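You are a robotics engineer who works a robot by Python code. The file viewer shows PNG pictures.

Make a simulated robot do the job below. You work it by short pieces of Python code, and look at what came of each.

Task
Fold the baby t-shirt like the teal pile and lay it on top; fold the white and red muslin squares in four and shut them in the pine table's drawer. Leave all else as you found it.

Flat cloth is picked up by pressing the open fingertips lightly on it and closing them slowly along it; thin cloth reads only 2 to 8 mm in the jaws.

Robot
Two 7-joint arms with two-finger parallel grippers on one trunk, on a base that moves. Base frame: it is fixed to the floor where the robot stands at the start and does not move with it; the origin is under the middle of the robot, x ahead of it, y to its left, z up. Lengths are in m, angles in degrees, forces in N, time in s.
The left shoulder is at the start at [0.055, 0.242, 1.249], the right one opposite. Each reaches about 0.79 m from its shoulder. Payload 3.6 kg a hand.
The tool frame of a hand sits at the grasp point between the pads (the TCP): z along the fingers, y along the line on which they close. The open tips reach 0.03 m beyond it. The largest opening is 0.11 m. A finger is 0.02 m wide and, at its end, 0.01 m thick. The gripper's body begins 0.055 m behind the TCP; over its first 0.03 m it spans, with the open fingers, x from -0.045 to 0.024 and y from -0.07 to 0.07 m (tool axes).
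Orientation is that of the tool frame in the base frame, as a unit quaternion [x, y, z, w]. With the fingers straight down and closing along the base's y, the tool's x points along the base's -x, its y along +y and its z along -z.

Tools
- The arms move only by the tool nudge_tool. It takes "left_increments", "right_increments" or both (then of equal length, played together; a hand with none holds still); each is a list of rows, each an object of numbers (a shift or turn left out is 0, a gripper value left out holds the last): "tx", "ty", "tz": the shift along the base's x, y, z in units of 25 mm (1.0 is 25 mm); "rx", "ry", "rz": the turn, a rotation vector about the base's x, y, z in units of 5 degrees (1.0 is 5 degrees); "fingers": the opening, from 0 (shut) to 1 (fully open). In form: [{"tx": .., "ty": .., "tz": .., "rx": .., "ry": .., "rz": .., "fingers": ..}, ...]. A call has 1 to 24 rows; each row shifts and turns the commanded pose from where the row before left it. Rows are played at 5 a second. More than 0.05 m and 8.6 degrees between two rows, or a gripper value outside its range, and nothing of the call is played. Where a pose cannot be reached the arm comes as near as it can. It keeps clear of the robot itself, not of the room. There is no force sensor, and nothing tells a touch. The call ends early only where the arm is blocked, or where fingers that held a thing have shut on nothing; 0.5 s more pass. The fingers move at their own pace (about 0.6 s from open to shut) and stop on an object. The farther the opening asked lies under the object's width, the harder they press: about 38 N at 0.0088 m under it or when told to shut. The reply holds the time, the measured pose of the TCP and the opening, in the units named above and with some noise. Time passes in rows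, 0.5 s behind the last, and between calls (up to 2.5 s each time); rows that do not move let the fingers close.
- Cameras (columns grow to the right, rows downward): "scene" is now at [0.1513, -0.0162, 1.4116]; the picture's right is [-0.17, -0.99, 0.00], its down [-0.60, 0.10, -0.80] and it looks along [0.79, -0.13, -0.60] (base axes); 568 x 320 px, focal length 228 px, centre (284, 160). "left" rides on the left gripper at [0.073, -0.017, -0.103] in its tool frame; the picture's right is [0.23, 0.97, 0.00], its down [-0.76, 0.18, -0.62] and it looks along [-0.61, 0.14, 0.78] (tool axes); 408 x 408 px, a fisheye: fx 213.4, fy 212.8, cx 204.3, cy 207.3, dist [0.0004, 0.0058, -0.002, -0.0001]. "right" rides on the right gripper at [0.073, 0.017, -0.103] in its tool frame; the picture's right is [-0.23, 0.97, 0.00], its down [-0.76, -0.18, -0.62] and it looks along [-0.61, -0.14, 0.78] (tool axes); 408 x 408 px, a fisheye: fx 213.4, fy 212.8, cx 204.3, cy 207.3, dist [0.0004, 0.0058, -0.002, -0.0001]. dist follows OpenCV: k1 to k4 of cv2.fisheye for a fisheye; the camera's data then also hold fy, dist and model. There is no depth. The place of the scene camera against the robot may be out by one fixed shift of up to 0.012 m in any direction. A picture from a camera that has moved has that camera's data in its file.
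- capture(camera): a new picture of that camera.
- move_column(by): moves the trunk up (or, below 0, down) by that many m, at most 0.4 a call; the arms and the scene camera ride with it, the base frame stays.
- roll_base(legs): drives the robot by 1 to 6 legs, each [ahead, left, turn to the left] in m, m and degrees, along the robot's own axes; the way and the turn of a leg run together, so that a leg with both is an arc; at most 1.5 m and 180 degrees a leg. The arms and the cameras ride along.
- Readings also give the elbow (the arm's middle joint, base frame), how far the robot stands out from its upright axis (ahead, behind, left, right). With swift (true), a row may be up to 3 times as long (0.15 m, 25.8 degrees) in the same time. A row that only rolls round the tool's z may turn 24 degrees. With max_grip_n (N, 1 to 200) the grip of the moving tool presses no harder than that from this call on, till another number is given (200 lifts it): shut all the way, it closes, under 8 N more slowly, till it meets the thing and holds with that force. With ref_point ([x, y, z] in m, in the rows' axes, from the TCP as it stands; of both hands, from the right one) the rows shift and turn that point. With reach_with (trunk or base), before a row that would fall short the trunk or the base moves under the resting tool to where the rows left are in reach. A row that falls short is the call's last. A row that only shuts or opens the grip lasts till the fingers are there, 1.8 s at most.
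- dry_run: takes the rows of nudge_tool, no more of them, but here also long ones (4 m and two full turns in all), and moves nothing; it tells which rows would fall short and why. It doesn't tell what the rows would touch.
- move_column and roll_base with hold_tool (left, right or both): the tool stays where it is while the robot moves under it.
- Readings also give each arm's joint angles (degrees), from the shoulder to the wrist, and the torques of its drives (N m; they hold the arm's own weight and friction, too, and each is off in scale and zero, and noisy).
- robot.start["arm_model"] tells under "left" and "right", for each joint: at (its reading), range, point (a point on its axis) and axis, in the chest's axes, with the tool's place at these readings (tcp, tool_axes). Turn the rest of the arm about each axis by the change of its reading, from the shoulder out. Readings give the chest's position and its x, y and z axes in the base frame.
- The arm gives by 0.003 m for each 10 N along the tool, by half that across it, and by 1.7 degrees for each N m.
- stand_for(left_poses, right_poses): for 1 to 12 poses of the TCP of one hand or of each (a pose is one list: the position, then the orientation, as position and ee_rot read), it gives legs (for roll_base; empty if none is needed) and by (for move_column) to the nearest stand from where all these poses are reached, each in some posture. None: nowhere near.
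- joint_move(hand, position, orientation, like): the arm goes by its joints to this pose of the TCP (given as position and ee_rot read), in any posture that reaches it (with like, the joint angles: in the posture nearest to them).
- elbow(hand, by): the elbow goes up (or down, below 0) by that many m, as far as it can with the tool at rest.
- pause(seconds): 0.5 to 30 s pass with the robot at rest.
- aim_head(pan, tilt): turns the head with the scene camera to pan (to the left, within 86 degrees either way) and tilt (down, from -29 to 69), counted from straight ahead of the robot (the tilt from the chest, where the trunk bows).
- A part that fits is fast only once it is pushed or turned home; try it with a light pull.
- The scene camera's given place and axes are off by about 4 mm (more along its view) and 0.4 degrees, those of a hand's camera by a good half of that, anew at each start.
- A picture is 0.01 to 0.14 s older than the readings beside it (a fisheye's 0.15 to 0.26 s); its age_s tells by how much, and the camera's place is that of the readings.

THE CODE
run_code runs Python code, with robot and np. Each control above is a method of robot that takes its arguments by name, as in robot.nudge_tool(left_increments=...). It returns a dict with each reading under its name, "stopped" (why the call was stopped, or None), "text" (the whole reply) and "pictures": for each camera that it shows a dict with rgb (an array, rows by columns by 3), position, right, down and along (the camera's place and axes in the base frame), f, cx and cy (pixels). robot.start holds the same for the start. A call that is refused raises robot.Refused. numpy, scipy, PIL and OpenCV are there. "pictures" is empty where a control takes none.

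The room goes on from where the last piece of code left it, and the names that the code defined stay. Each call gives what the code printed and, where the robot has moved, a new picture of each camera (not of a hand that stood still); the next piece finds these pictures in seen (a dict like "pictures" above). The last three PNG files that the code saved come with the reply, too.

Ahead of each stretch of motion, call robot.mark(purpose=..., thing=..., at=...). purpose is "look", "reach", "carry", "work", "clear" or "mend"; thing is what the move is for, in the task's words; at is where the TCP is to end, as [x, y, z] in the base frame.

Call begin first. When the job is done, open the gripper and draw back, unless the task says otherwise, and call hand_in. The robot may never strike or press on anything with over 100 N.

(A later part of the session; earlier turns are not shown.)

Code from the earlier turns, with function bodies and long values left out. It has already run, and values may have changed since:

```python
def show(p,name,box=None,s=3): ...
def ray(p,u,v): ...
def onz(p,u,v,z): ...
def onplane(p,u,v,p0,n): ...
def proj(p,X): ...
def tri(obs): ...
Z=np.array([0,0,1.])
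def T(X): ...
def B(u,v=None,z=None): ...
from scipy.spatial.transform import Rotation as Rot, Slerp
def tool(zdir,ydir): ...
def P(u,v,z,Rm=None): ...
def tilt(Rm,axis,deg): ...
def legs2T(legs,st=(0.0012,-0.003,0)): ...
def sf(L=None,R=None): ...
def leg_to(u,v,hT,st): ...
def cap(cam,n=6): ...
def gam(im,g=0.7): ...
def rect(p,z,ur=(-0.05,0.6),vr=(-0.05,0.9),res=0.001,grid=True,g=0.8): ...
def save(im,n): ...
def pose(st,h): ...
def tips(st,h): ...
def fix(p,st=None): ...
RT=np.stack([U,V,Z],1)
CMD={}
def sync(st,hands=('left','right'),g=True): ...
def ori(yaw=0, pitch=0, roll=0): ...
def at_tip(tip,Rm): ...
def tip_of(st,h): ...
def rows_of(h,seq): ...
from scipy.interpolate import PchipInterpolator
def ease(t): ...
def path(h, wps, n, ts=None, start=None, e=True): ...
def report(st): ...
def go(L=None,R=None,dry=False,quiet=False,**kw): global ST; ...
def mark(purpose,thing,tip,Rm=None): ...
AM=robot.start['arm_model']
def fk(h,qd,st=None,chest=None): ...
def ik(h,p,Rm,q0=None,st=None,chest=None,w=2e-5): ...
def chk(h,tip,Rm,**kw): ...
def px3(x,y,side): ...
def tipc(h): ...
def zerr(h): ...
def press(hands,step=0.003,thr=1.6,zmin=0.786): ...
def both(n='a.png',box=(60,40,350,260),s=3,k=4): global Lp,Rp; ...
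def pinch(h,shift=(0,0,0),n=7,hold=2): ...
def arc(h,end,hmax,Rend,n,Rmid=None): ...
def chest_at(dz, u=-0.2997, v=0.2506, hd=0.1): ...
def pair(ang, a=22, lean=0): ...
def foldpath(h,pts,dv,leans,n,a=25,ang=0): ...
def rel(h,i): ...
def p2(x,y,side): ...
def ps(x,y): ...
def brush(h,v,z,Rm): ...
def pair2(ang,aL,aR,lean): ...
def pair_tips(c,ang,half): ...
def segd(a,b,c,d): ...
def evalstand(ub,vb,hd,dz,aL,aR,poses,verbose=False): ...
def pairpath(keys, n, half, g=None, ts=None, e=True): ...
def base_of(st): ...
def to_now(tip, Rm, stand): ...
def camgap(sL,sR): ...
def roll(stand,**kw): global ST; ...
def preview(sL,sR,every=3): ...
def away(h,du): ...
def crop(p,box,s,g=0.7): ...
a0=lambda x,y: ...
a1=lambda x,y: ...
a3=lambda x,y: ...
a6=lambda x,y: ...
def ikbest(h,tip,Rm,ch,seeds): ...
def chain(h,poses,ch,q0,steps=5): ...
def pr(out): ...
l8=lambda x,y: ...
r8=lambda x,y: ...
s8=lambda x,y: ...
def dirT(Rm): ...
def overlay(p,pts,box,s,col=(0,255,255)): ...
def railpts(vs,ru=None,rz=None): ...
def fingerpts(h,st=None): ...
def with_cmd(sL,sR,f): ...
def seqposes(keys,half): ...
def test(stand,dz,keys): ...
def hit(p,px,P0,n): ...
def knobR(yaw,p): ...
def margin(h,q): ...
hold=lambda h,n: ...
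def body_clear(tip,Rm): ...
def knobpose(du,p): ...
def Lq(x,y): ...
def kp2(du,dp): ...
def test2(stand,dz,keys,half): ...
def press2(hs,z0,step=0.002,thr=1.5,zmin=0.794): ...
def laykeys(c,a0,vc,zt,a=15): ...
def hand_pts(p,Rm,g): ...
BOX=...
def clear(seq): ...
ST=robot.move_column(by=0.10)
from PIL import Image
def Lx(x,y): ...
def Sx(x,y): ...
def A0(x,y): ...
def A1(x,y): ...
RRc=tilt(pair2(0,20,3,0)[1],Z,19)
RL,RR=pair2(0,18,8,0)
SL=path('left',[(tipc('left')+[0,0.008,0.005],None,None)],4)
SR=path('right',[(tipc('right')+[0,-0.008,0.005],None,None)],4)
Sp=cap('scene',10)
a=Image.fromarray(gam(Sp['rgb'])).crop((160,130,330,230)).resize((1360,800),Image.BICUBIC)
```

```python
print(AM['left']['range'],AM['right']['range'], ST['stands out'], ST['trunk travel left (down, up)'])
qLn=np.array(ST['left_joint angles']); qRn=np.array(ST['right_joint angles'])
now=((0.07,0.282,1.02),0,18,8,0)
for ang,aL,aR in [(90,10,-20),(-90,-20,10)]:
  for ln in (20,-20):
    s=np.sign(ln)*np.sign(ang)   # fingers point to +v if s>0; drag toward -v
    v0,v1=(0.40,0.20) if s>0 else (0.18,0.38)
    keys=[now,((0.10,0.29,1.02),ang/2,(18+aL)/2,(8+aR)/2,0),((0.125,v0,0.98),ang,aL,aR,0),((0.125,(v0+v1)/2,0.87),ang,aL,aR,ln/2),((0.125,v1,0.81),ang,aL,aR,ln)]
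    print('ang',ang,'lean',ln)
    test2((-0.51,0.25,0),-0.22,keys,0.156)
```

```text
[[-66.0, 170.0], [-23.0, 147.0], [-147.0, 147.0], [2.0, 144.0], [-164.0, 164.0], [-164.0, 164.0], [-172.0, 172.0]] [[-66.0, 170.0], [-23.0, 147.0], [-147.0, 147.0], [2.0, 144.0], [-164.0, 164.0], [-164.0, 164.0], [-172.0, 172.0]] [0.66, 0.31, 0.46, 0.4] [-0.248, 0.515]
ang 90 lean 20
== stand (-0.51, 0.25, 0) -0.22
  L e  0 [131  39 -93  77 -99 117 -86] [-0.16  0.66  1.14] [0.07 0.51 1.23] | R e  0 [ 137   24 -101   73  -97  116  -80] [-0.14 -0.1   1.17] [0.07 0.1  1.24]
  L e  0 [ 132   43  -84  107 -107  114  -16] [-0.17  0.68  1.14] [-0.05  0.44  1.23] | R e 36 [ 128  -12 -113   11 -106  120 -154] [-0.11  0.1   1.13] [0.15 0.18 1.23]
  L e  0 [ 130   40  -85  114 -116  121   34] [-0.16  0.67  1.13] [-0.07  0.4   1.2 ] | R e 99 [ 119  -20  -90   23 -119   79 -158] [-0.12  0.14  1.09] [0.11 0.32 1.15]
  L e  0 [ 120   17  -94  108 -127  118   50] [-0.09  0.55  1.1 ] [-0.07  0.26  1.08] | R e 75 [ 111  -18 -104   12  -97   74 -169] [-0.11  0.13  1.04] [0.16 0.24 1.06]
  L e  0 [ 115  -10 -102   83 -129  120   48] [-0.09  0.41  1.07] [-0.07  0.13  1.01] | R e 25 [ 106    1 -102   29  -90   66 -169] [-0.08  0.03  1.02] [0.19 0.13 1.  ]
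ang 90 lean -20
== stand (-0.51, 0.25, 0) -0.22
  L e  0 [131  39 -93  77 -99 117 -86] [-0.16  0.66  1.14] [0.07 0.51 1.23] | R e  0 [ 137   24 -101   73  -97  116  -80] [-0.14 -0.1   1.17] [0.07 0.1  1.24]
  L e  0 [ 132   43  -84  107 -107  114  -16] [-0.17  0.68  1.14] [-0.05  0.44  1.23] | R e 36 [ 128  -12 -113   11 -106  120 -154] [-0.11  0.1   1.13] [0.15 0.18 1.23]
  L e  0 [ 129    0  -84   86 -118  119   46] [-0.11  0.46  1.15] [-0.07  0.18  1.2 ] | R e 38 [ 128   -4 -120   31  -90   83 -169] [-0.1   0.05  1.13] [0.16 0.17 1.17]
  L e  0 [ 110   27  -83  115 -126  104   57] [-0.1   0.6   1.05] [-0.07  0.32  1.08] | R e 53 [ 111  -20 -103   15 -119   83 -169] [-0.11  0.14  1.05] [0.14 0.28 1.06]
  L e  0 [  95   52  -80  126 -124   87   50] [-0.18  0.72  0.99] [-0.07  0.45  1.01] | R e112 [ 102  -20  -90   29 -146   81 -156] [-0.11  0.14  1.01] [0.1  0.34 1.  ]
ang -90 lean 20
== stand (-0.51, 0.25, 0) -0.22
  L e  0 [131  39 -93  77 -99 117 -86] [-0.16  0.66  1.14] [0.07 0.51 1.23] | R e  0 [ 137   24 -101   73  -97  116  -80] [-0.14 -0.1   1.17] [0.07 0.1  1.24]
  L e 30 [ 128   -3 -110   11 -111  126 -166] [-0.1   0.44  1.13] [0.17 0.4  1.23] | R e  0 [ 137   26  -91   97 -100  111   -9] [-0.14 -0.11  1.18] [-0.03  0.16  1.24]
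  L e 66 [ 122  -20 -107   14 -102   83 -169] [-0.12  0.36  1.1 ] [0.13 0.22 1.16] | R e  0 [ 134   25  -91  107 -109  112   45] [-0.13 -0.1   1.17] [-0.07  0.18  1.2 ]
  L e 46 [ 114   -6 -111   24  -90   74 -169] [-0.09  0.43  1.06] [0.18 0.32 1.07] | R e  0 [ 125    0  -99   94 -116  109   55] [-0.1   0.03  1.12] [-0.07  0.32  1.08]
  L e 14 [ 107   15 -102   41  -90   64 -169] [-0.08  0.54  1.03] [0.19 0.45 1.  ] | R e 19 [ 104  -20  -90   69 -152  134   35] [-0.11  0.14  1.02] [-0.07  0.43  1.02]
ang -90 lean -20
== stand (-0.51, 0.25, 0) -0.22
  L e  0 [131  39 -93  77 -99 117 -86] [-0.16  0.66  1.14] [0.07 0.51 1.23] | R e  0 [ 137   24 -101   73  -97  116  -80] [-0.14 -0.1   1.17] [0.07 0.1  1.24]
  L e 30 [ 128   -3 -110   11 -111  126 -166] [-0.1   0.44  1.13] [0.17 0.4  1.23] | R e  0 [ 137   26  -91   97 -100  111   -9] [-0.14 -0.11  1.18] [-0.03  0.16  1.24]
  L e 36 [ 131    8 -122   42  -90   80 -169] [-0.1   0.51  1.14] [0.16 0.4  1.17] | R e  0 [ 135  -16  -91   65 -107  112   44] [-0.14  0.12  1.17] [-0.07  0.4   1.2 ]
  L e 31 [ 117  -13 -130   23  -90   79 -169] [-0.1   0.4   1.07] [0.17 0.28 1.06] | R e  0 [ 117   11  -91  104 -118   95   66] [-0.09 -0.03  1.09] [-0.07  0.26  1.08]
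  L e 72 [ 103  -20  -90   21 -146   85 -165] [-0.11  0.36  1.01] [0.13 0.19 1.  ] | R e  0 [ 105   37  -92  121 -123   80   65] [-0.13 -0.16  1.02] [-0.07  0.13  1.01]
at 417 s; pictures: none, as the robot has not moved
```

```python
def test3(stand,dz,L,R,qL=None,qR=None):
    print('== stand',stand,dz); ch=chest_at(dz,*stand)
    oL=chain('left',L,ch,qLn if qL is None else qL,steps=3); oR=chain('right',R,ch,qRn if qR is None else qR,steps=3)
    for a,b in zip(oL,oR): print('  L e%3d'%(a[0]*1000),np.round(a[1]).astype(int),np.round(a[2],2),np.round(a[3],2),'| R e%3d'%(b[0]*1000),np.round(b[1]).astype(int),np.round(b[2],2),np.round(b[3],2),'d %.2f'%segd(a[2],a[3],b[2],b[3]))
def sp(keys):
    L=[];R=[]
    for c,ang,aL,aR,ln,half in keys:
        RL,RR=pair2(ang,aL,aR,ln); tl,tr=pair_tips(c,ang,half); L.append((tl,RL)); R.append((tr,RR))
    return L,R
for dz in (-0.12,-0.22):
  for vc in (0.30,0.34):
    keys=[((0.07,0.282,1.02),0,18,8,0,0.151),((0.17,vc,0.98),0,18,8,5,0.157),((0.08,vc,0.86),0,18,8,15,0.157),((-0.03,vc,0.81),0,18,8,24,0.157),((0.0,vc,0.88),-45,10,15,10,0.12),((0.05,vc,0.85),-90,4,24,0,0.075),((0.05,vc,0.80),-90,4,24,0,0.075),((0.05,vc,1.0),-90,4,24,0,0.075),((0.02,vc,1.0),-45,4,24,0,0.075),((0.0,vc,1.0),0,4,24,0,0.075)]
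    test3((-0.535,0.25,0),dz,*sp(keys))
```

```text
== stand (-0.535, 0.25, 0) -0.12
  L e  0 [115  34 -94  70 -99 105 -87] [-0.18  0.64  1.19] [0.07 0.5  1.23] | R e  0 [ 120   21 -103   66  -98  104  -80] [-0.16 -0.08  1.22] [0.07 0.1  1.24] d 0.40
  L e  0 [ 108   12  -97   18  -99  106 -118] [-0.14  0.53  1.16] [0.15 0.52 1.19] | R e  5 [ 109   -5 -106   11  -99  105 -108] [-0.14  0.06  1.16] [0.14 0.11 1.2 ] d 0.41
  L e  0 [  93   45  -90   86 -111   72  -73] [-0.21  0.69  1.09] [0.03 0.52 1.06] | R e  0 [ 102   27 -102   84 -118   76  -52] [-0.15 -0.11  1.13] [0.02 0.11 1.07] d 0.41
  L e  0 [  81   62  -91  119 -136   59  -45] [-0.28  0.75  1.07] [-0.12  0.52  1.  ] | R e  0 [  96   37 -107  117 -150   76  -21] [-0.18 -0.16  1.09] [-0.12  0.11  1.01] d 0.41
  L e  0 [ 100   26  -95   66 -104   90 -124] [-0.15  0.6   1.12] [0.09 0.44 1.09] | R e  0 [  97   23  -93  119 -146  104   19] [-0.15 -0.09  1.11] [-0.15  0.2   1.09] d 0.33
  L e 23 [ 104   -3 -119   36  -90   89 -169] [-0.14  0.45  1.13] [0.11 0.3  1.07] | R e  0 [  89    4  -91   95 -161  109   56] [-0.14  0.01  1.06] [-0.11  0.3   1.05] d 0.13
  L e 24 [  98   -5 -120   31  -90   84 -169] [-0.14  0.44  1.1 ] [0.11 0.31 1.02] | R e  0 [  86    4  -96   92 -161  101   61] [-0.14  0.02  1.04] [-0.11  0.3   1.  ] d 0.13
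  L e 35 [ 120    0 -116   43  -90  100 -169] [-0.15  0.47  1.21] [0.1  0.31 1.21] | R e  0 [ 109    4  -85   95 -146  117   50] [-0.14  0.01  1.17] [-0.11  0.3   1.2 ] d 0.12
  L e  6 [ 123   12 -115   58  -90  103 -127] [-0.15  0.53  1.23] [0.08 0.36 1.22] | R e  0 [ 103   24  -78  108 -130   99    9] [-0.15 -0.09  1.14] [-0.1   0.18  1.2 ] d 0.25
  L e  0 [ 128   28 -112   90  -93   95  -63] [-0.18  0.61  1.25] [0.   0.39 1.22] | R e  0 [ 102   26  -78   89 -108   97  -56] [-0.15 -0.1   1.14] [0.   0.14 1.2 ] d 0.26
== stand (-0.535, 0.25, 0) -0.12
  L e  0 [115  34 -94  70 -99 105 -87] [-0.18  0.64  1.19] [0.07 0.5  1.23] | R e  0 [ 120   21 -103   66  -98  104  -80] [-0.16 -0.08  1.22] [0.07 0.1  1.24] d 0.40
  L e  1 [ 108   13  -98   11 -100  110 -126] [-0.14  0.53  1.16] [0.15 0.56 1.19] | R e 11 [ 109   -9 -105   11  -99  103 -103] [-0.14  0.08  1.16] [0.14 0.15 1.2 ] d 0.41
  L e  0 [  92   50  -89   85 -108   73  -79] [-0.22  0.71  1.09] [0.03 0.56 1.06] | R e  0 [ 102   21 -103   81 -118   75  -49] [-0.14 -0.08  1.13] [0.02 0.15 1.07] d 0.41
  L e  0 [  80   67  -90  117 -130   56  -53] [-0.31  0.77  1.08] [-0.12  0.56  1.  ] | R e  0 [  97   29 -109  114 -149   77  -17] [-0.16 -0.12  1.1 ] [-0.12  0.15  1.01] d 0.41
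  L e  0 [ 100   31  -95   67 -104   91 -129] [-0.16  0.62  1.12] [0.09 0.48 1.09] | R e  0 [  98   15  -95  113 -145  103   21] [-0.14 -0.05  1.11] [-0.15  0.24  1.09] d 0.32
  L e 21 [ 105    3 -120   42  -90   88 -169] [-0.13  0.48  1.14] [0.11 0.34 1.07] | R e  0 [  89   -3  -91   87 -160  108   56] [-0.14  0.05  1.06] [-0.11  0.34  1.05] d 0.13
  L e 21 [ 100    1 -120   37  -90   83 -169] [-0.13  0.47  1.1 ] [0.11 0.34 1.02] | R e  0 [  85   -4  -95   83 -161  101   60] [-0.15  0.06  1.04] [-0.11  0.34  1.  ] d 0.13
  L e 34 [ 121    6 -117   49  -90   99 -169] [-0.15  0.5   1.22] [0.1  0.34 1.21] | R e  0 [ 108   -3  -84   87 -147  118   49] [-0.14  0.05  1.17] [-0.11  0.34  1.2 ] d 0.12
  L e  5 [ 124   18 -116   62  -90  103 -130] [-0.16  0.56  1.23] [0.08 0.4  1.22] | R e  0 [ 103   17  -78  103 -133  101   10] [-0.14 -0.06  1.14] [-0.1   0.22  1.2 ] d 0.25
  L e  0 [ 129   34 -113   92  -93   95  -67] [-0.2   0.64  1.25] [0.   0.43 1.22] | R e  0 [ 101   19  -77   85 -111   98  -54] [-0.14 -0.07  1.14] [0.   0.18 1.2 ] d 0.26
== stand (-0.535, 0.25, 0) -0.22
  L e  0 [131  34 -94  69 -99 117 -90] [-0.17  0.64  1.14] [0.07 0.5  1.23] | R e  0 [ 136   20 -103   64  -97  117  -85] [-0.15 -0.07  1.17] [0.07 0.1  1.24] d 0.40
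  L e  0 [ 124   18  -98   32 -101  115 -113] [-0.13  0.56  1.12] [0.15 0.52 1.19] | R e  0 [ 124   -4 -109   13 -100  119 -113] [-0.12  0.06  1.12] [0.15 0.11 1.2 ] d 0.41
  L e  0 [ 110   50  -89   96 -109   84  -71] [-0.2   0.71  1.04] [0.03 0.52 1.06] | R e  0 [ 117   31  -97   93 -116   88  -54] [-0.14 -0.13  1.08] [0.02 0.11 1.07] d 0.41
  L e  0 [ 101   68  -90  130 -127   72  -47] [-0.27  0.77  1.01] [-0.12  0.52  1.  ] | R e  0 [ 113   40 -101  128 -140   87  -24] [-0.16 -0.17  1.05] [-0.12  0.11  1.01] d 0.41
  L e  0 [ 116   30  -95   76 -102  100 -122] [-0.14  0.62  1.07] [0.09 0.44 1.09] | R e  0 [ 115   23  -86  123 -132  111   19] [-0.12 -0.09  1.08] [-0.15  0.2   1.09] d 0.33
  L e 13 [ 121    1 -117   47  -90   99 -169] [-0.11  0.47  1.09] [0.12 0.3  1.07] | R e  0 [ 108    4  -88  102 -150  117   57] [-0.1   0.01  1.04] [-0.11  0.3   1.05] d 0.14
  L e 11 [ 115    0 -118   44  -90   96 -169] [-0.11  0.46  1.06] [0.13 0.3  1.02] | R e  0 [ 102    5  -91  102 -154  113   60] [-0.1   0.01  1.01] [-0.11  0.3   1.  ] d 0.15
  L e 41 [ 135    3 -113   49  -90  109 -169] [-0.14  0.48  1.17] [0.09 0.31 1.21] | R e  0 [ 126    3  -79   93 -138  126   44] [-0.13  0.02  1.14] [-0.11  0.3   1.2 ] d 0.13
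  L e 12 [ 138   12 -115   58  -89  116 -133] [-0.15  0.53  1.18] [0.08 0.36 1.22] | R e  0 [ 118   22  -71  106 -124  112    5] [-0.13 -0.08  1.1 ] [-0.1   0.18  1.2 ] d 0.25
  L e  0 [ 144   28 -109   88  -89  107  -69] [-0.18  0.61  1.2 ] [0.   0.39 1.22] | R e  0 [ 116   24  -71   88 -107  110  -56] [-0.13 -0.1   1.09] [0.   0.14 1.2 ] d 0.26
== stand (-0.535, 0.25, 0) -0.22
  L e  0 [131  34 -94  69 -99 117 -90] [-0.17  0.64  1.14] [0.07 0.5  1.23] | R e  0 [ 136   20 -103   64  -97  117  -85] [-0.15 -0.07  1.17] [0.07 0.1  1.24] d 0.40
  L e  0 [ 124   20 -100   27 -101  118 -121] [-0.13  0.57  1.12] [0.15 0.56 1.19] | R e  6 [ 124   -9 -107   11 -100  117 -109] [-0.13  0.08  1.11] [0.14 0.15 1.2 ] d 0.41
  L e  0 [ 110   54  -89   94 -107   84  -78] [-0.21  0.73  1.04] [0.03 0.56 1.06] | R e  0 [ 117   24  -98   90 -116   87  -50] [-0.13 -0.1   1.08] [0.02 0.15 1.07] d 0.41
  L e  0 [ 102   74  -91  129 -122   69  -56] [-0.31  0.78  1.02] [-0.12  0.56  1.  ] | R e  0 [ 114   31 -102  124 -139   88  -20] [-0.14 -0.13  1.06] [-0.12  0.15  1.01] d 0.41
  L e  0 [ 117   35  -96   76 -101  100 -126] [-0.15  0.65  1.08] [0.09 0.48 1.09] | R e  0 [ 116   15  -87  118 -132  111   21] [-0.11 -0.05  1.08] [-0.15  0.24  1.09] d 0.33
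  L e 13 [ 122    7 -118   53  -90   98 -169] [-0.11  0.5   1.1 ] [0.12 0.34 1.07] | R e  0 [ 109   -3  -88   94 -149  115   58] [-0.11  0.05  1.04] [-0.11  0.34  1.05] d 0.14
  L e 11 [ 117    6 -119   50  -90   94 -169] [-0.11  0.5   1.07] [0.13 0.34 1.02] | R e  0 [ 103   -3  -92   94 -153  112   61] [-0.11  0.05  1.01] [-0.11  0.34  1.  ] d 0.15
  L e 42 [ 136    9 -115   54  -90  107 -169] [-0.14  0.51  1.17] [0.09 0.35 1.21] | R e  0 [ 126   -4  -80   84 -138  125   44] [-0.13  0.06  1.14] [-0.11  0.34  1.2 ] d 0.12
  L e 12 [ 140   18 -116   62  -89  115 -135] [-0.16  0.56  1.19] [0.08 0.4  1.22] | R e  0 [ 119   15  -72  101 -126  111    7] [-0.12 -0.05  1.1 ] [-0.1   0.22  1.2 ] d 0.25
  L e  0 [ 146   33 -112   90  -90  108  -73] [-0.2   0.64  1.19] [0.   0.43 1.22] | R e  0 [ 116   18  -72   85 -108  108  -53] [-0.12 -0.06  1.09] [0.   0.18 1.2 ] d 0.26
at 417 s; pictures: none, as the robot has not moved
```

```python
FL=Rot.from_rotvec([0,0,np.pi]).as_matrix()
def pair3(ang,aL,aR,lean):
    RL,RR=pair2(ang,aL,aR,lean); return RL,RR@FL
def sp3(keys):
    L=[];R=[]
    for c,ang,aL,aR,ln,half in keys:
        RL,RR=pair3(ang,aL,aR,ln); tl,tr=pair_tips(c,ang,half); L.append((tl,RL)); R.append((tr,RR))
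    return L,R
qLn=np.array(ST['left_joint angles']); qRn=np.array(ST['right_joint angles'])
for stand,dz in (((-0.535,0.25,0),-0.12),((-0.535,0.25,0),-0.18)):
  for vc in (0.25,):
    L,R=sp([((0.07,0.282,1.02),0,18,8,0,0.151),((0.18,vc,0.98),0,18,8,15,0.157),((0.08,vc,0.86),0,18,8,20,0.157),((-0.03,vc,0.81),0,18,8,24,0.157)])
    L.append((np.array([-0.03,vc+0.08,0.88]),ori(135,0))); R.append((np.array([0.05,vc-0.1,0.88]),ori(-135,0)))
    L2,R2=sp3([((0.05,vc,0.85),90,14,4,0,0.075),((0.05,vc,0.80),90,14,4,0,0.075),((0.05,vc,1.0),90,14,4,0,0.075),((0.02,vc+0.03,1.0),45,14,4,0,0.075),((0.0,0.34,1.0),0,14,4,0,0.075)])
    test3(stand,dz,L+L2,R+R2)
ch=chest_at(-0.12,-0.535,0.25,0); oL=chain('left',L+L2,ch,qLn,steps=3); oR=chain('right',R+R2,ch,qRn,steps=3)
K=[(0.0-0.1,1.0,0),(-0.085,0.955,8),(-0.092,0.90,18),(-0.062,0.853,24),(-0.11,0.839,23),(-0.165,0.819,17),(-0.213,0.777,8),(-0.257,0.706,-6)]
test3((-0.635,0.25,0),-0.12,*sp3([((u,0.34,z),0,14,4,ln,0.075) for u,z,ln in K]),oL[-1][1],oR[-1][1])
```

```text
== stand (-0.535, 0.25, 0) -0.12
  L e  0 [115  34 -94  70 -99 105 -87] [-0.18  0.64  1.19] [0.07 0.5  1.23] | R e  0 [ 120   21 -103   66  -98  104  -80] [-0.16 -0.08  1.22] [0.07 0.1  1.24] d 0.40
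  L e  0 [ 107   21  -92   46 -102   87  -93] [-0.15  0.57  1.16] [0.13 0.47 1.18] | R e  0 [ 112   16 -102   46 -102   88  -88] [-0.14 -0.05  1.18] [0.12 0.06 1.19] d 0.41
  L e  0 [  94   42  -92   92 -118   67  -60] [-0.2   0.68  1.09] [0.01 0.47 1.06] | R e  0 [ 103   36 -104   92 -122   70  -50] [-0.18 -0.15  1.13] [0.01 0.06 1.06] d 0.41
  L e  0 [  84   54  -95  119 -142   63  -36] [-0.25  0.72  1.06] [-0.12  0.47  1.  ] | R e  0 [  97   45 -109  120 -148   72  -25] [-0.21 -0.2   1.1 ] [-0.12  0.06  1.01] d 0.41
  L e  0 [  98   25  -91   96 -127  107   -8] [-0.15  0.59  1.11] [-0.03  0.33  1.1 ] | R e  0 [ 103   19  -98   73 -118  101  -22] [-0.14 -0.07  1.13] [0.05 0.15 1.1 ] d 0.20
  L e  0 [  89   13  -87   96 -151  109   48] [-0.14  0.53  1.06] [-0.08  0.25  1.06] | R e 25 [  96  -17  -95   11 -117  100   -2] [-0.16  0.13  1.1 ] [0.11 0.24 1.07] d 0.09
  L e  0 [  83   13  -89   94 -154  104   49] [-0.15  0.53  1.03] [-0.08  0.25  1.01] | R e 30 [  91  -17  -96   11 -115   93    1] [-0.16  0.12  1.07] [0.1  0.23 1.02] d 0.09
  L e  0 [ 106   12  -80   95 -140  122   40] [-0.14  0.53  1.16] [-0.08  0.25  1.21] | R e 28 [ 111  -17  -96   11 -118  118  -11] [-0.16  0.13  1.17] [0.1  0.23 1.22] d 0.09
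  L e  0 [ 104   33  -78  107 -126  110   -6] [-0.17  0.63  1.15] [-0.07  0.37  1.21] | R e 18 [ 111  -19  -99    5 -120  130   23] [-0.16  0.13  1.17] [0.11 0.23 1.22] d 0.19
  L e  0 [ 107   41  -83   93 -112  109  -72] [-0.19  0.67  1.16] [0.   0.47 1.21] | R e 33 [  99    4  -68   73 -147  135  107] [-0.13  0.01  1.13] [0.   0.25 1.22] d 0.22
== stand (-0.535, 0.25, 0) -0.18
  L e  0 [124  35 -94  70 -99 112 -88] [-0.17  0.64  1.16] [0.07 0.5  1.23] | R e  0 [ 130   21 -103   66  -97  111  -82] [-0.15 -0.08  1.19] [0.07 0.1  1.24] d 0.40
  L e  0 [ 116   23  -91   51 -102   94  -92] [-0.14  0.58  1.13] [0.13 0.47 1.18] | R e  0 [ 121   18 -102   50 -102   94  -88] [-0.14 -0.06  1.15] [0.12 0.06 1.19] d 0.41
  L e  0 [ 103   45  -90   98 -116   74  -59] [-0.19  0.69  1.06] [0.01 0.47 1.06] | R e  0 [ 113   38 -103   98 -119   77  -51] [-0.17 -0.17  1.1 ] [0.01 0.06 1.06] d 0.41
  L e  0 [  95   57  -93  127 -137   70  -37] [-0.24  0.74  1.03] [-0.12  0.47  1.  ] | R e  0 [ 108   48 -107  127 -142   78  -27] [-0.2  -0.21  1.08] [-0.12  0.06  1.01] d 0.41
  L e  0 [ 109   26  -90  100 -122  112   -7] [-0.14  0.6   1.09] [-0.03  0.33  1.1 ] | R e  0 [ 113   21  -98   79 -114  106  -21] [-0.13 -0.08  1.11] [0.05 0.15 1.1 ] d 0.20
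  L e  0 [ 100   14  -86  102 -145  114   49] [-0.12  0.54  1.05] [-0.08  0.25  1.06] | R e 11 [ 105  -18  -98   11 -115  110   -7] [-0.14  0.13  1.07] [0.13 0.24 1.07] d 0.09
  L e  0 [  94   14  -89  101 -148  109   52] [-0.12  0.54  1.02] [-0.08  0.25  1.01] | R e 13 [ 100  -18  -98   11 -114  104   -4] [-0.14  0.13  1.04] [0.12 0.24 1.02] d 0.09
  L e  0 [ 118   12  -79   95 -133  125   39] [-0.13  0.53  1.15] [-0.08  0.25  1.21] | R e 25 [ 120  -17  -99   11 -116  126  -15] [-0.15  0.13  1.14] [0.11 0.24 1.22] d 0.09
  L e  0 [ 115   32  -76  107 -120  115   -7] [-0.16  0.63  1.13] [-0.07  0.37  1.21] | R e 20 [ 121  -19 -104    5 -120  141   16] [-0.15  0.14  1.14] [0.11 0.23 1.22] d 0.20
  L e  0 [ 118   42  -83   93 -109  116  -73] [-0.18  0.68  1.13] [0.   0.47 1.21] | R e 35 [ 106    3  -63   73 -156  149   99] [-0.12  0.02  1.09] [0.   0.25 1.22] d 0.22
== stand (-0.635, 0.25, 0) -0.12
  L e  0 [ 107   41  -83   93 -112  109  -72] [-0.29  0.67  1.16] [-0.1   0.47  1.21] | R e  0 [  99    4  -68   73 -147  135  107] [-0.23  0.01  1.13] [-0.1   0.25  1.22] d 0.22
  L e  0 [ 100   44  -82   99 -118   98  -66] [-0.3   0.69  1.13] [-0.11  0.47  1.17] | R e  0 [  92    6  -69   80 -154  127  113] [-0.23 -0.    1.09] [-0.12  0.25  1.17] d 0.22
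  L e  0 [  91   49  -82  111 -129   85  -55] [-0.32  0.71  1.09] [-0.16  0.47  1.1 ] | R e  0 [  86   10  -74   93 -161  117  126] [-0.24 -0.02  1.05] [-0.16  0.25  1.11] d 0.22
  L e  0 [  85   47  -83  107 -137   75  -52] [-0.32  0.7   1.06] [-0.15  0.47  1.05] | R e  0 [  84   11  -82   89 -161  102  134] [-0.25 -0.02  1.04] [-0.15  0.25  1.05] d 0.22
  L e  0 [  82   52  -85  117 -142   76  -45] [-0.34  0.72  1.06] [-0.19  0.47  1.04] | R e  0 [  85   13  -87   99 -161  104  142] [-0.25 -0.04  1.04] [-0.2   0.25  1.04] d 0.22
  L e  0 [  80   54  -86  124 -141   79  -42] [-0.35  0.73  1.05] [-0.23  0.47  1.02] | R e  0 [  82   14  -88  105 -160  107  146] [-0.25 -0.04  1.03] [-0.23  0.25  1.03] d 0.22
  L e  0 [  75   55  -89  124 -139   78  -42] [-0.36  0.73  1.04] [-0.24  0.47  0.99] | R e  0 [  76   14  -89  105 -157  107  147] [-0.26 -0.04  1.  ] [-0.24  0.25  0.99] d 0.22
  L e  0 [  68   51  -92  114 -130   76  -47] [-0.36  0.71  1.01] [-0.23  0.47  0.92] | R e  0 [  66   13  -88   96 -150  102  142] [-0.29 -0.03  0.95] [-0.23  0.25  0.92] d 0.22
at 417 s; pictures: none, as the robot has not moved
```

```python
def c_at(ang,fold,d):  # point d from the fold's middle toward the free edges
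    return np.array(fold)+d*np.array([np.cos(np.radians(ang)),np.sin(np.radians(ang)),0])
for stand in ((-0.535,0.25,0),(-0.51,0.25,0)):
  for ang,vc in ((0,0.18),(-10,0.20)):
    f=np.array([-0.03,vc,0]); cz=lambda z,d=0.085:c_at(ang,f,d)+[0,0,z]
    L,R=sp([((0.07,0.282,1.02),0,18,8,0,0.151),(cz(0.86),ang+45,19,8,0,0.10),(cz(0.84),ang+90,19,8,0,0.075),(cz(0.80),ang+90,19,8,0,0.075),(cz(0.90),ang+90,19,8,0,0.075),(cz(0.98,0.07),ang+80,19,8,0,0.075),((0.02,vc+0.05,1.0),40,19,8,0,0.075),((0.0,0.34,1.0),0,19,8,0,0.075)])
    print('ang',ang); test3(stand,-0.22,L,R)
```

```text
ang 0
== stand (-0.535, 0.25, 0) -0.22
  L e  0 [131  34 -94  69 -99 117 -90] [-0.17  0.64  1.14] [0.07 0.5  1.23] | R e  0 [ 136   20 -103   64  -97  117  -85] [-0.15 -0.07  1.17] [0.07 0.1  1.24] d 0.40
  L e  0 [ 109   23  -86  108 -127   95   12] [-0.12  0.58  1.04] [-0.07  0.3   1.07] | R e  0 [ 118   13 -109   47  -97  108 -138] [-0.11 -0.04  1.08] [0.15 0.09 1.08] d 0.29
  L e  0 [ 109    2  -89   95 -142  111   56] [-0.11  0.47  1.04] [-0.09  0.18  1.05] | R e 25 [ 119    3 -117   47  -90   99 -169] [-0.11  0.02  1.09] [0.13 0.18 1.06] d 0.13
  L e  0 [ 105    2  -92   95 -145  108   59] [-0.11  0.47  1.02] [-0.09  0.18  1.01] | R e 24 [ 115    2 -118   45  -90   96 -169] [-0.11  0.02  1.06] [0.13 0.18 1.02] d 0.13
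  L e  0 [ 116    1  -86   93 -137  116   52] [-0.11  0.47  1.08] [-0.09  0.18  1.11] | R e 34 [ 125    4 -115   49  -90  104 -169] [-0.12  0.01  1.12] [0.12 0.17 1.11] d 0.13
  L e  0 [ 124    5  -80   94 -130  119   39] [-0.12  0.49  1.13] [-0.1   0.21  1.19] | R e 30 [ 133    5 -115   46  -90  116 -169] [-0.13  0.01  1.16] [0.11 0.16 1.19] d 0.16
  L e  0 [ 122   27  -75  104 -116  111   -6] [-0.14  0.61  1.11] [-0.07  0.34  1.21] | R e  2 [ 136   10 -112   55  -87  117 -127] [-0.14 -0.02  1.18] [0.09 0.15 1.22] d 0.25
  L e  0 [ 123   43  -80   93 -103  116  -73] [-0.18  0.68  1.1 ] [0.   0.49 1.21] | R e  0 [ 139    8 -103   74  -85  103  -59] [-0.15 -0.01  1.19] [0.   0.23 1.22] d 0.25
ang -10
== stand (-0.535, 0.25, 0) -0.22
  L e  0 [131  34 -94  69 -99 117 -90] [-0.17  0.64  1.14] [0.07 0.5  1.23] | R e  0 [ 136   20 -103   64  -97  117  -85] [-0.15 -0.07  1.17] [0.07 0.1  1.24] d 0.40
  L e  0 [ 109   26  -86  106 -121   92   -2] [-0.13  0.6   1.04] [-0.04  0.33  1.07] | R e  0 [ 119   19 -107   58  -98  104 -122] [-0.12 -0.07  1.09] [0.13 0.08 1.08] d 0.30
  L e  0 [ 109    7  -89  100 -140  107   49] [-0.1   0.5   1.04] [-0.09  0.21  1.05] | R e 10 [ 118    1 -117   39  -90  105 -169] [-0.11  0.03  1.08] [0.14 0.16 1.06] d 0.15
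  L e  0 [ 104    7  -92  100 -143  104   51] [-0.1   0.5   1.02] [-0.09  0.21  1.01] | R e  9 [ 113    0 -118   37  -90  102 -169] [-0.11  0.03  1.05] [0.15 0.17 1.02] d 0.15
  L e  0 [ 115    7  -85   98 -135  112   45] [-0.11  0.5   1.08] [-0.09  0.21  1.11] | R e 18 [ 124    2 -116   41  -90  110 -169] [-0.12  0.02  1.11] [0.14 0.16 1.12] d 0.15
  L e  0 [ 124   11  -80   98 -126  115   30] [-0.12  0.52  1.13] [-0.1   0.24  1.19] | R e 14 [ 132    2 -118   38  -90  122 -169] [-0.13  0.02  1.15] [0.13 0.15 1.2 ] d 0.18
  L e  0 [ 122   31  -76  106 -114  110   -7] [-0.15  0.63  1.11] [-0.07  0.36  1.21] | R e  0 [ 136    6 -112   52  -87  117 -127] [-0.14 -0.    1.17] [0.09 0.17 1.22] d 0.25
  L e  0 [ 123   44  -81   93 -103  116  -73] [-0.18  0.68  1.1 ] [0.   0.49 1.21] | R e  0 [ 139    8 -103   74  -85  103  -59] [-0.15 -0.01  1.19] [0.   0.23 1.22] d 0.25
ang 0
== stand (-0.51, 0.25, 0) -0.22
  L e  0 [131  38 -92  77 -99 117 -85] [-0.15  0.66  1.14] [0.07 0.5  1.23] | R e  0 [ 137   24 -101   73  -97  116  -79] [-0.14 -0.09  1.17] [0.07 0.1  1.24] d 0.40
  L e  0 [ 109   24  -86  113 -128   97   16] [-0.1   0.59  1.05] [-0.07  0.3   1.07] | R e  0 [ 120   19 -107   60  -97  105 -130] [-0.1  -0.07  1.09] [0.15 0.09 1.08] d 0.30
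  L e  0 [ 109    2  -89  100 -143  114   60] [-0.08  0.47  1.04] [-0.09  0.18  1.05] | R e 12 [ 120    4 -116   52  -90  101 -169] [-0.09  0.01  1.09] [0.15 0.18 1.06] d 0.15
  L e  0 [ 105    2  -92  100 -146  110   62] [-0.08  0.47  1.02] [-0.09  0.18  1.01] | R e 11 [ 116    3 -117   50  -90   98 -169] [-0.08  0.01  1.07] [0.15 0.18 1.02] d 0.15
  L e  0 [ 116    1  -85   98 -138  118   56] [-0.09  0.47  1.08] [-0.09  0.18  1.11] | R e 21 [ 126    6 -115   53  -90  106 -169] [-0.1   0.    1.12] [0.14 0.18 1.12] d 0.14
  L e  0 [ 125    5  -79   98 -130  121   43] [-0.1   0.49  1.13] [-0.1   0.21  1.19] | R e 18 [ 134    6 -115   50  -90  118 -169] [-0.11 -0.    1.16] [0.13 0.16 1.2 ] d 0.17
  L e  0 [ 121   28  -73  109 -116  112   -2] [-0.12  0.61  1.11] [-0.07  0.34  1.21] | R e  0 [ 138   14 -109   65  -87  114 -120] [-0.13 -0.04  1.18] [0.09 0.15 1.22] d 0.25
  L e  0 [ 122   46  -78   99 -103  117  -69] [-0.17  0.7   1.1 ] [0.   0.49 1.21] | R e  0 [ 139   11 -101   81  -85  101  -53] [-0.13 -0.02  1.19] [0.   0.23 1.22] d 0.25
ang -10
== stand (-0.51, 0.25, 0) -0.22
  L e  0 [131  38 -92  77 -99 117 -85] [-0.15  0.66  1.14] [0.07 0.5  1.23] | R e  0 [ 137   24 -101   73  -97  116  -79] [-0.14 -0.09  1.17] [0.07 0.1  1.24] d 0.40
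  L e  0 [ 109   28  -86  111 -122   93    2] [-0.1   0.61  1.04] [-0.04  0.33  1.07] | R e  0 [ 120   24 -106   69  -98  102 -115] [-0.1  -0.09  1.09] [0.13 0.08 1.08] d 0.30
  L e  0 [ 109    7  -89  105 -141  109   53] [-0.08  0.5   1.04] [-0.09  0.21  1.05] | R e  0 [ 117    5 -111   47  -97  109 -166] [-0.08  0.01  1.08] [0.16 0.17 1.06] d 0.17
  L e  0 [ 104    7  -92  105 -145  106   55] [-0.08  0.5   1.02] [-0.09  0.21  1.01] | R e  0 [ 113    5 -110   47  -98  104 -164] [-0.08  0.01  1.05] [0.16 0.17 1.02] d 0.18
  L e  0 [ 115    7  -85  103 -136  114   48] [-0.08  0.5   1.08] [-0.09  0.21  1.11] | R e  4 [ 125    4 -116   46  -90  112 -169] [-0.09  0.01  1.12] [0.15 0.17 1.12] d 0.17
  L e  0 [ 124   11  -78  103 -127  117   34] [-0.1   0.52  1.13] [-0.1   0.24  1.19] | R e  1 [ 134    5 -117   45  -89  122 -166] [-0.11  0.01  1.16] [0.14 0.15 1.2 ] d 0.19
  L e  0 [ 122   32  -74  111 -114  112   -3] [-0.13  0.63  1.11] [-0.07  0.36  1.21] | R e  0 [ 137   11 -109   63  -86  114 -119] [-0.12 -0.03  1.18] [0.09 0.17 1.22] d 0.25
  L e  0 [ 122   46  -78   99 -103  116  -69] [-0.17  0.7   1.1 ] [0.   0.49 1.21] | R e  0 [ 140   11 -101   81  -85  101  -53] [-0.13 -0.02  1.19] [0.   0.23 1.22] d 0.25
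at 417 s; pictures: none, as the robot has not moved
```

```python
stand=(-0.535,0.25,0)
for ang,vc,uf in ((-20,0.21,-0.025),(-25,0.22,-0.02)):
    f=np.array([uf,vc,0]); cz=lambda z,d=0.085:c_at(ang,f,d)+[0,0,z]
    print('ang',ang, pair_tips(cz(0.8),ang+90,0.075), pair_tips(cz(0.8,0.02),ang,0.157))
    L,R=sp([((0.07,0.282,1.02),0,18,8,0,0.151),(cz(0.985,0.22),ang,18,8,22,0.157),(cz(0.87,0.11),ang,18,8,24,0.157),(cz(0.81,0.02),ang,18,8,24,0.157)])
    test3(stand,-0.12,L,R)
    L,R=sp([((0.07,0.282,1.02),0,18,8,0,0.151),(cz(0.86),ang+45,22,5,0,0.10),(cz(0.80,0.10),ang+90,22,5,0,0.075),(cz(0.80),ang+90,22,5,0,0.075),(cz(0.90),ang+90,22,5,0,0.075),(cz(0.98,0.08),ang+85,22,5,0,0.075),((0.02,vc+0.05,1.0),35,22,5,0,0.075),((0.0,0.34,1.0),0,19,8,0,0.075)])
    test3(stand,-0.22,L,R)
```

```text
ang -20 (array([-0.0156,  0.2066,  0.8   ]), array([0.1254, 0.1553, 0.8   ])) (array([0.0475, 0.3507, 0.8   ]), array([-0.0599,  0.0556,  0.8   ]))
== stand (-0.535, 0.25, 0) -0.12
  L e  0 [115  34 -94  70 -99 105 -87] [-0.18  0.64  1.19] [0.07 0.5  1.23] | R e  0 [ 120   21 -103   66  -98  104  -80] [-0.16 -0.08  1.22] [0.07 0.1  1.24] d 0.40
  L e 30 [ 105   -5  -86   11  -97   81 -122] [-0.14  0.43  1.15] [0.15 0.38 1.17] | R e  0 [ 117   41 -105   82 -117   83  -53] [-0.2  -0.18  1.19] [ 0.04 -0.01  1.19] d 0.40
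  L e  0 [  92   24  -87   68 -107   68  -92] [-0.15  0.59  1.08] [0.08 0.41 1.06] | R e  0 [ 107   49 -109  113 -139   78  -22] [-0.22 -0.21  1.14] [-0.07  0.03  1.07] d 0.41
  L e  0 [  85   38  -89   93 -117   60  -76] [-0.19  0.66  1.05] [-0.01  0.44  1.  ] | R e  0 [ 100   48 -114  127 -157   83   -4] [-0.22 -0.21  1.11] [-0.15  0.06  1.01] d 0.41
== stand (-0.535, 0.25, 0) -0.22
  L e  0 [131  34 -94  69 -99 117 -90] [-0.17  0.64  1.14] [0.07 0.5  1.23] | R e  0 [ 136   20 -103   64  -97  117  -85] [-0.15 -0.07  1.17] [0.07 0.1  1.24] d 0.40
  L e  0 [ 108   29  -85  102 -116   87  -16] [-0.13  0.61  1.04] [-0.02  0.35  1.06] | R e  0 [ 121   24 -107   68 -100  101 -106] [-0.13 -0.1   1.09] [0.11 0.07 1.08] d 0.30
  L e  0 [ 103   10  -91  101 -144   99   42] [-0.11  0.52  1.01] [-0.08  0.23  1.  ] | R e  0 [ 111    2 -111   34  -98  104 -163] [-0.11  0.02  1.04] [0.16 0.14 1.02] d 0.18
  L e  0 [ 103   12  -91  105 -145  100   44] [-0.11  0.52  1.01] [-0.09  0.23  1.  ] | R e  0 [ 112    5 -110   44  -99  102 -156] [-0.11  0.    1.05] [0.14 0.15 1.02] d 0.20
  L e  0 [ 114   11  -84  103 -136  108   37] [-0.11  0.52  1.07] [-0.09  0.23  1.1 ] | R e  0 [ 122    3 -112   38  -98  115 -166] [-0.11  0.02  1.1 ] [0.14 0.15 1.12] d 0.18
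  L e  0 [ 122   13  -79   99 -128  112   26] [-0.12  0.53  1.12] [-0.09  0.25  1.18] | R e  2 [ 131    0 -120   33  -90  123 -169] [-0.13  0.03  1.15] [0.13 0.14 1.2 ] d 0.19
  L e  0 [ 120   35  -74  107 -113  108  -13] [-0.16  0.65  1.1 ] [-0.07  0.39  1.2 ] | R e  0 [ 137    6 -112   56  -87  114 -118] [-0.15 -0.    1.18] [0.07 0.18 1.22] d 0.25
  L e  0 [ 123   44  -81   93 -103  116  -73] [-0.18  0.68  1.1 ] [0.   0.49 1.21] | R e  0 [ 139    8 -103   74  -84  102  -59] [-0.15 -0.01  1.19] [0.   0.23 1.22] d 0.25
ang -25 (array([-0.0109,  0.2158,  0.8   ]), array([0.125 , 0.1524, 0.8   ])) (array([0.0645, 0.3538, 0.8   ]), array([-0.0682,  0.0693,  0.8   ]))
== stand (-0.535, 0.25, 0) -0.12
  L e  0 [115  34 -94  70 -99 105 -87] [-0.18  0.64  1.19] [0.07 0.5  1.23] | R e  0 [ 120   21 -103   66  -98  104  -80] [-0.16 -0.08  1.22] [0.07 0.1  1.24] d 0.40
  L e 44 [ 105   -6  -86   11  -94   80 -126] [-0.14  0.43  1.15] [0.14 0.37 1.17] | R e  0 [ 118   42 -105   87 -120   85  -45] [-0.2  -0.18  1.19] [ 0.03 -0.01  1.19] d 0.40
  L e 15 [  93   20  -88   58 -101   69 -104] [-0.15  0.57  1.09] [0.1  0.41 1.06] | R e  0 [ 108   47 -110  115 -141   82  -15] [-0.21 -0.2   1.15] [-0.08  0.04  1.07] d 0.41
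  L e  0 [  86   36  -90   86 -109   60  -88] [-0.19  0.65  1.06] [0.02 0.45 1.  ] | R e  0 [ 100   43 -115  128 -159   88    3] [-0.2  -0.19  1.11] [-0.16  0.08  1.01] d 0.41
== stand (-0.535, 0.25, 0) -0.22
  L e  0 [131  34 -94  69 -99 117 -90] [-0.17  0.64  1.14] [0.07 0.5  1.23] | R e  0 [ 136   20 -103   64  -97  117  -85] [-0.15 -0.07  1.17] [0.07 0.1  1.24] d 0.40
  L e  0 [ 108   29  -86   99 -113   87  -25] [-0.13  0.62  1.04] [-0.01  0.36  1.06] | R e  0 [ 121   26 -106   71 -101  101  -99] [-0.13 -0.1   1.09] [0.1  0.07 1.08] d 0.30
  L e  0 [ 102   13  -90  102 -142   96   36] [-0.11  0.53  1.01] [-0.07  0.24  1.  ] | R e  0 [ 111    3 -111   36  -98  103 -157] [-0.11  0.02  1.05] [0.16 0.14 1.02] d 0.20
  L e  0 [ 102   14  -90  106 -143   97   38] [-0.11  0.54  1.01] [-0.09  0.25  1.  ] | R e  0 [ 112    6 -110   45  -99  101 -151] [-0.11 -0.    1.05] [0.14 0.14 1.02] d 0.21
  L e  0 [ 113   14  -84  104 -134  105   32] [-0.11  0.54  1.07] [-0.09  0.25  1.1 ] | R e  0 [ 122    4 -111   40  -98  114 -160] [-0.11  0.01  1.1 ] [0.14 0.14 1.12] d 0.20
  L e  0 [ 122   15  -79   99 -126  109   21] [-0.12  0.54  1.12] [-0.08  0.26  1.18] | R e  0 [ 130    1 -115   32  -98  126 -166] [-0.13  0.03  1.14] [0.13 0.14 1.2 ] d 0.20
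  L e  0 [ 120   37  -74  108 -112  107  -14] [-0.16  0.65  1.1 ] [-0.07  0.4   1.2 ] | R e  0 [ 134    6 -104   54  -96  119 -118] [-0.14  0.    1.17] [0.07 0.19 1.22] d 0.25
  L e  0 [ 123   44  -81   93 -103  116  -73] [-0.18  0.68  1.1 ] [0.   0.49 1.21] | R e  0 [133   9 -94  74 -97 110 -59] [-0.14 -0.01  1.17] [0.   0.23 1.22] d 0.25
at 417 s; pictures: none, as the robot has not moved
```

```python
sync(ST,g=False)
mark('mend','red muslin square',tipc('left'),CMD['left'][1])
ST=robot.move_column(by=-0.10,hold_tool='both'); sync(ST,g=False); report(ST)
ANG=-18; FOLD=np.array([-0.012,0.232,0])
cz=lambda z,d:c_at(ANG,FOLD,d)+[0,0,z]
c0=(tipc('left')+tipc('right'))/2; print(c0,np.linalg.norm(tipc('left')-tipc('right')))
def pairpath2(keys,n,ts=None,e=True,g=None):
    # keys: (centre, ang, aL, aR, lean, half); the first is the present state
    K=np.array([list(k[0])+list(k[1:6]) for k in keys],float)
    if ts is None:
        L=[max(np.linalg.norm(K[i+1,:3]-K[i,:3])/0.05,np.abs(K[i+1,3:7]-K[i,3:7]).max()/8.6) for i in range(len(K)-1)]; ts=np.cumsum(L)/np.sum(L)
    f=PchipInterpolator(np.r_[0,ts],K); sL=[];sR=[]
    tl0,tr0=pair_tips(K[0,:3],K[0,3],K[0,7]); dl=tipc('left')-tl0; dr=tipc('right')-tr0
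    for i in range(1,n+1):
        t=min(ease(i/n) if e else i/n,1); k=f(t); RL,RR=pair2(*k[3:7]); tl,tr=pair_tips(k[:3],k[3],k[7]); w=max(0,1-2*t)
        sL.append((at_tip(tl+w*dl,RL),RL,CMD['left'][2] if g is None else g)); sR.append((at_tip(tr+w*dr,RR),RR,CMD['right'][2] if g is None else g))
    return sL,sR
SL,SR=pairpath2([(c0,0,18,8,0,0.151),(cz(1.0,0.195),ANG,17,9,22,0.157)],9)
go(SL,SR,dry=True); print(pair_tips(cz(1.0,0.195),ANG,0.157))
```

```text
left tip [0.0701 0.4332 1.0203] err [0. 0. 0.] ang 0.0 gap 0.0022 elbow [-0.1575  0.6572  1.1359]
    q [132.0, 37.0, -91.1, 75.2, -99.8, 116.6, -85.7] tau [15.26, -0.79, 5.89, -1.61, 0.19, -0.16, 0.08]
right tip [0.069  0.1316 1.0186] err [0. 0. 0.] ang 0.0 gap 0.0019 elbow [-0.1401 -0.0884  1.1719]
    q [138.0, 23.3, -100.4, 71.0, -98.3, 116.3, -80.3] tau [14.96, 0.06, 5.92, -2.98, 0.05, -0.03, -0.08]
t 419.4 chest [-0.4199  0.2509  1.0355] stopped: None
[0.0695 0.2824 1.0195] 0.3016155793947195
dry: every row is in reach | max step [(27, np.float64(4.2)), (17, np.float64(4.2))]
(array([0.222 , 0.3211, 1.    ]), array([0.1249, 0.0224, 1.    ]))
at 420 s; pictures: scene
```

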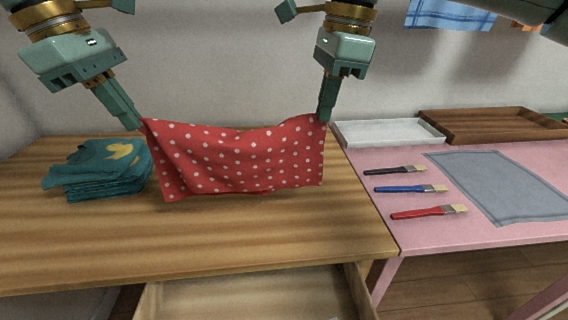

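```python
mark('work','red muslin square',pair_tips(cz(0.812,0.0),ANG,0.157)[0],SL[-1][1])
go(SL,SR)
Sp=cap('scene',10); both('a.png',box=(100,0,320,200),s=3,k=4)
a=Image.fromarray(gam(Sp['rgb'])).crop((170,90,400,220)).resize((1380,780),Image.BICUBIC); a.save('s.png')
```

```text
left tip [0.2226 0.3204 0.9991] err [ 0.4535 -0.823  -0.9001] ang 0.4 gap 0.0022 elbow [-0.1005  0.4879  1.1159]
    q [124.2, 4.5, -88.4, 27.0, -100.6, 98.6, -116.9] tau [18.91, 2.2, 2.95, -0.51, 0.15, -0.29, 0.01]
right tip [0.1259 0.0215 0.9983] err [ 0.8593 -1.0124 -1.7731] ang 0.3 gap 0.0019 elbow [-0.1756 -0.1754  1.144 ]
    q [136.5, 41.5, -100.3, 88.8, -114.6, 97.3, -56.3] tau [14.13, -1.78, 7.64, -2.59, -0.17, -0.25, -0.23]
t 422.0 chest [-0.4195  0.2506  1.0354] stopped: None
at 423 s; pictures: scene, right, left, a.png, s.png
```

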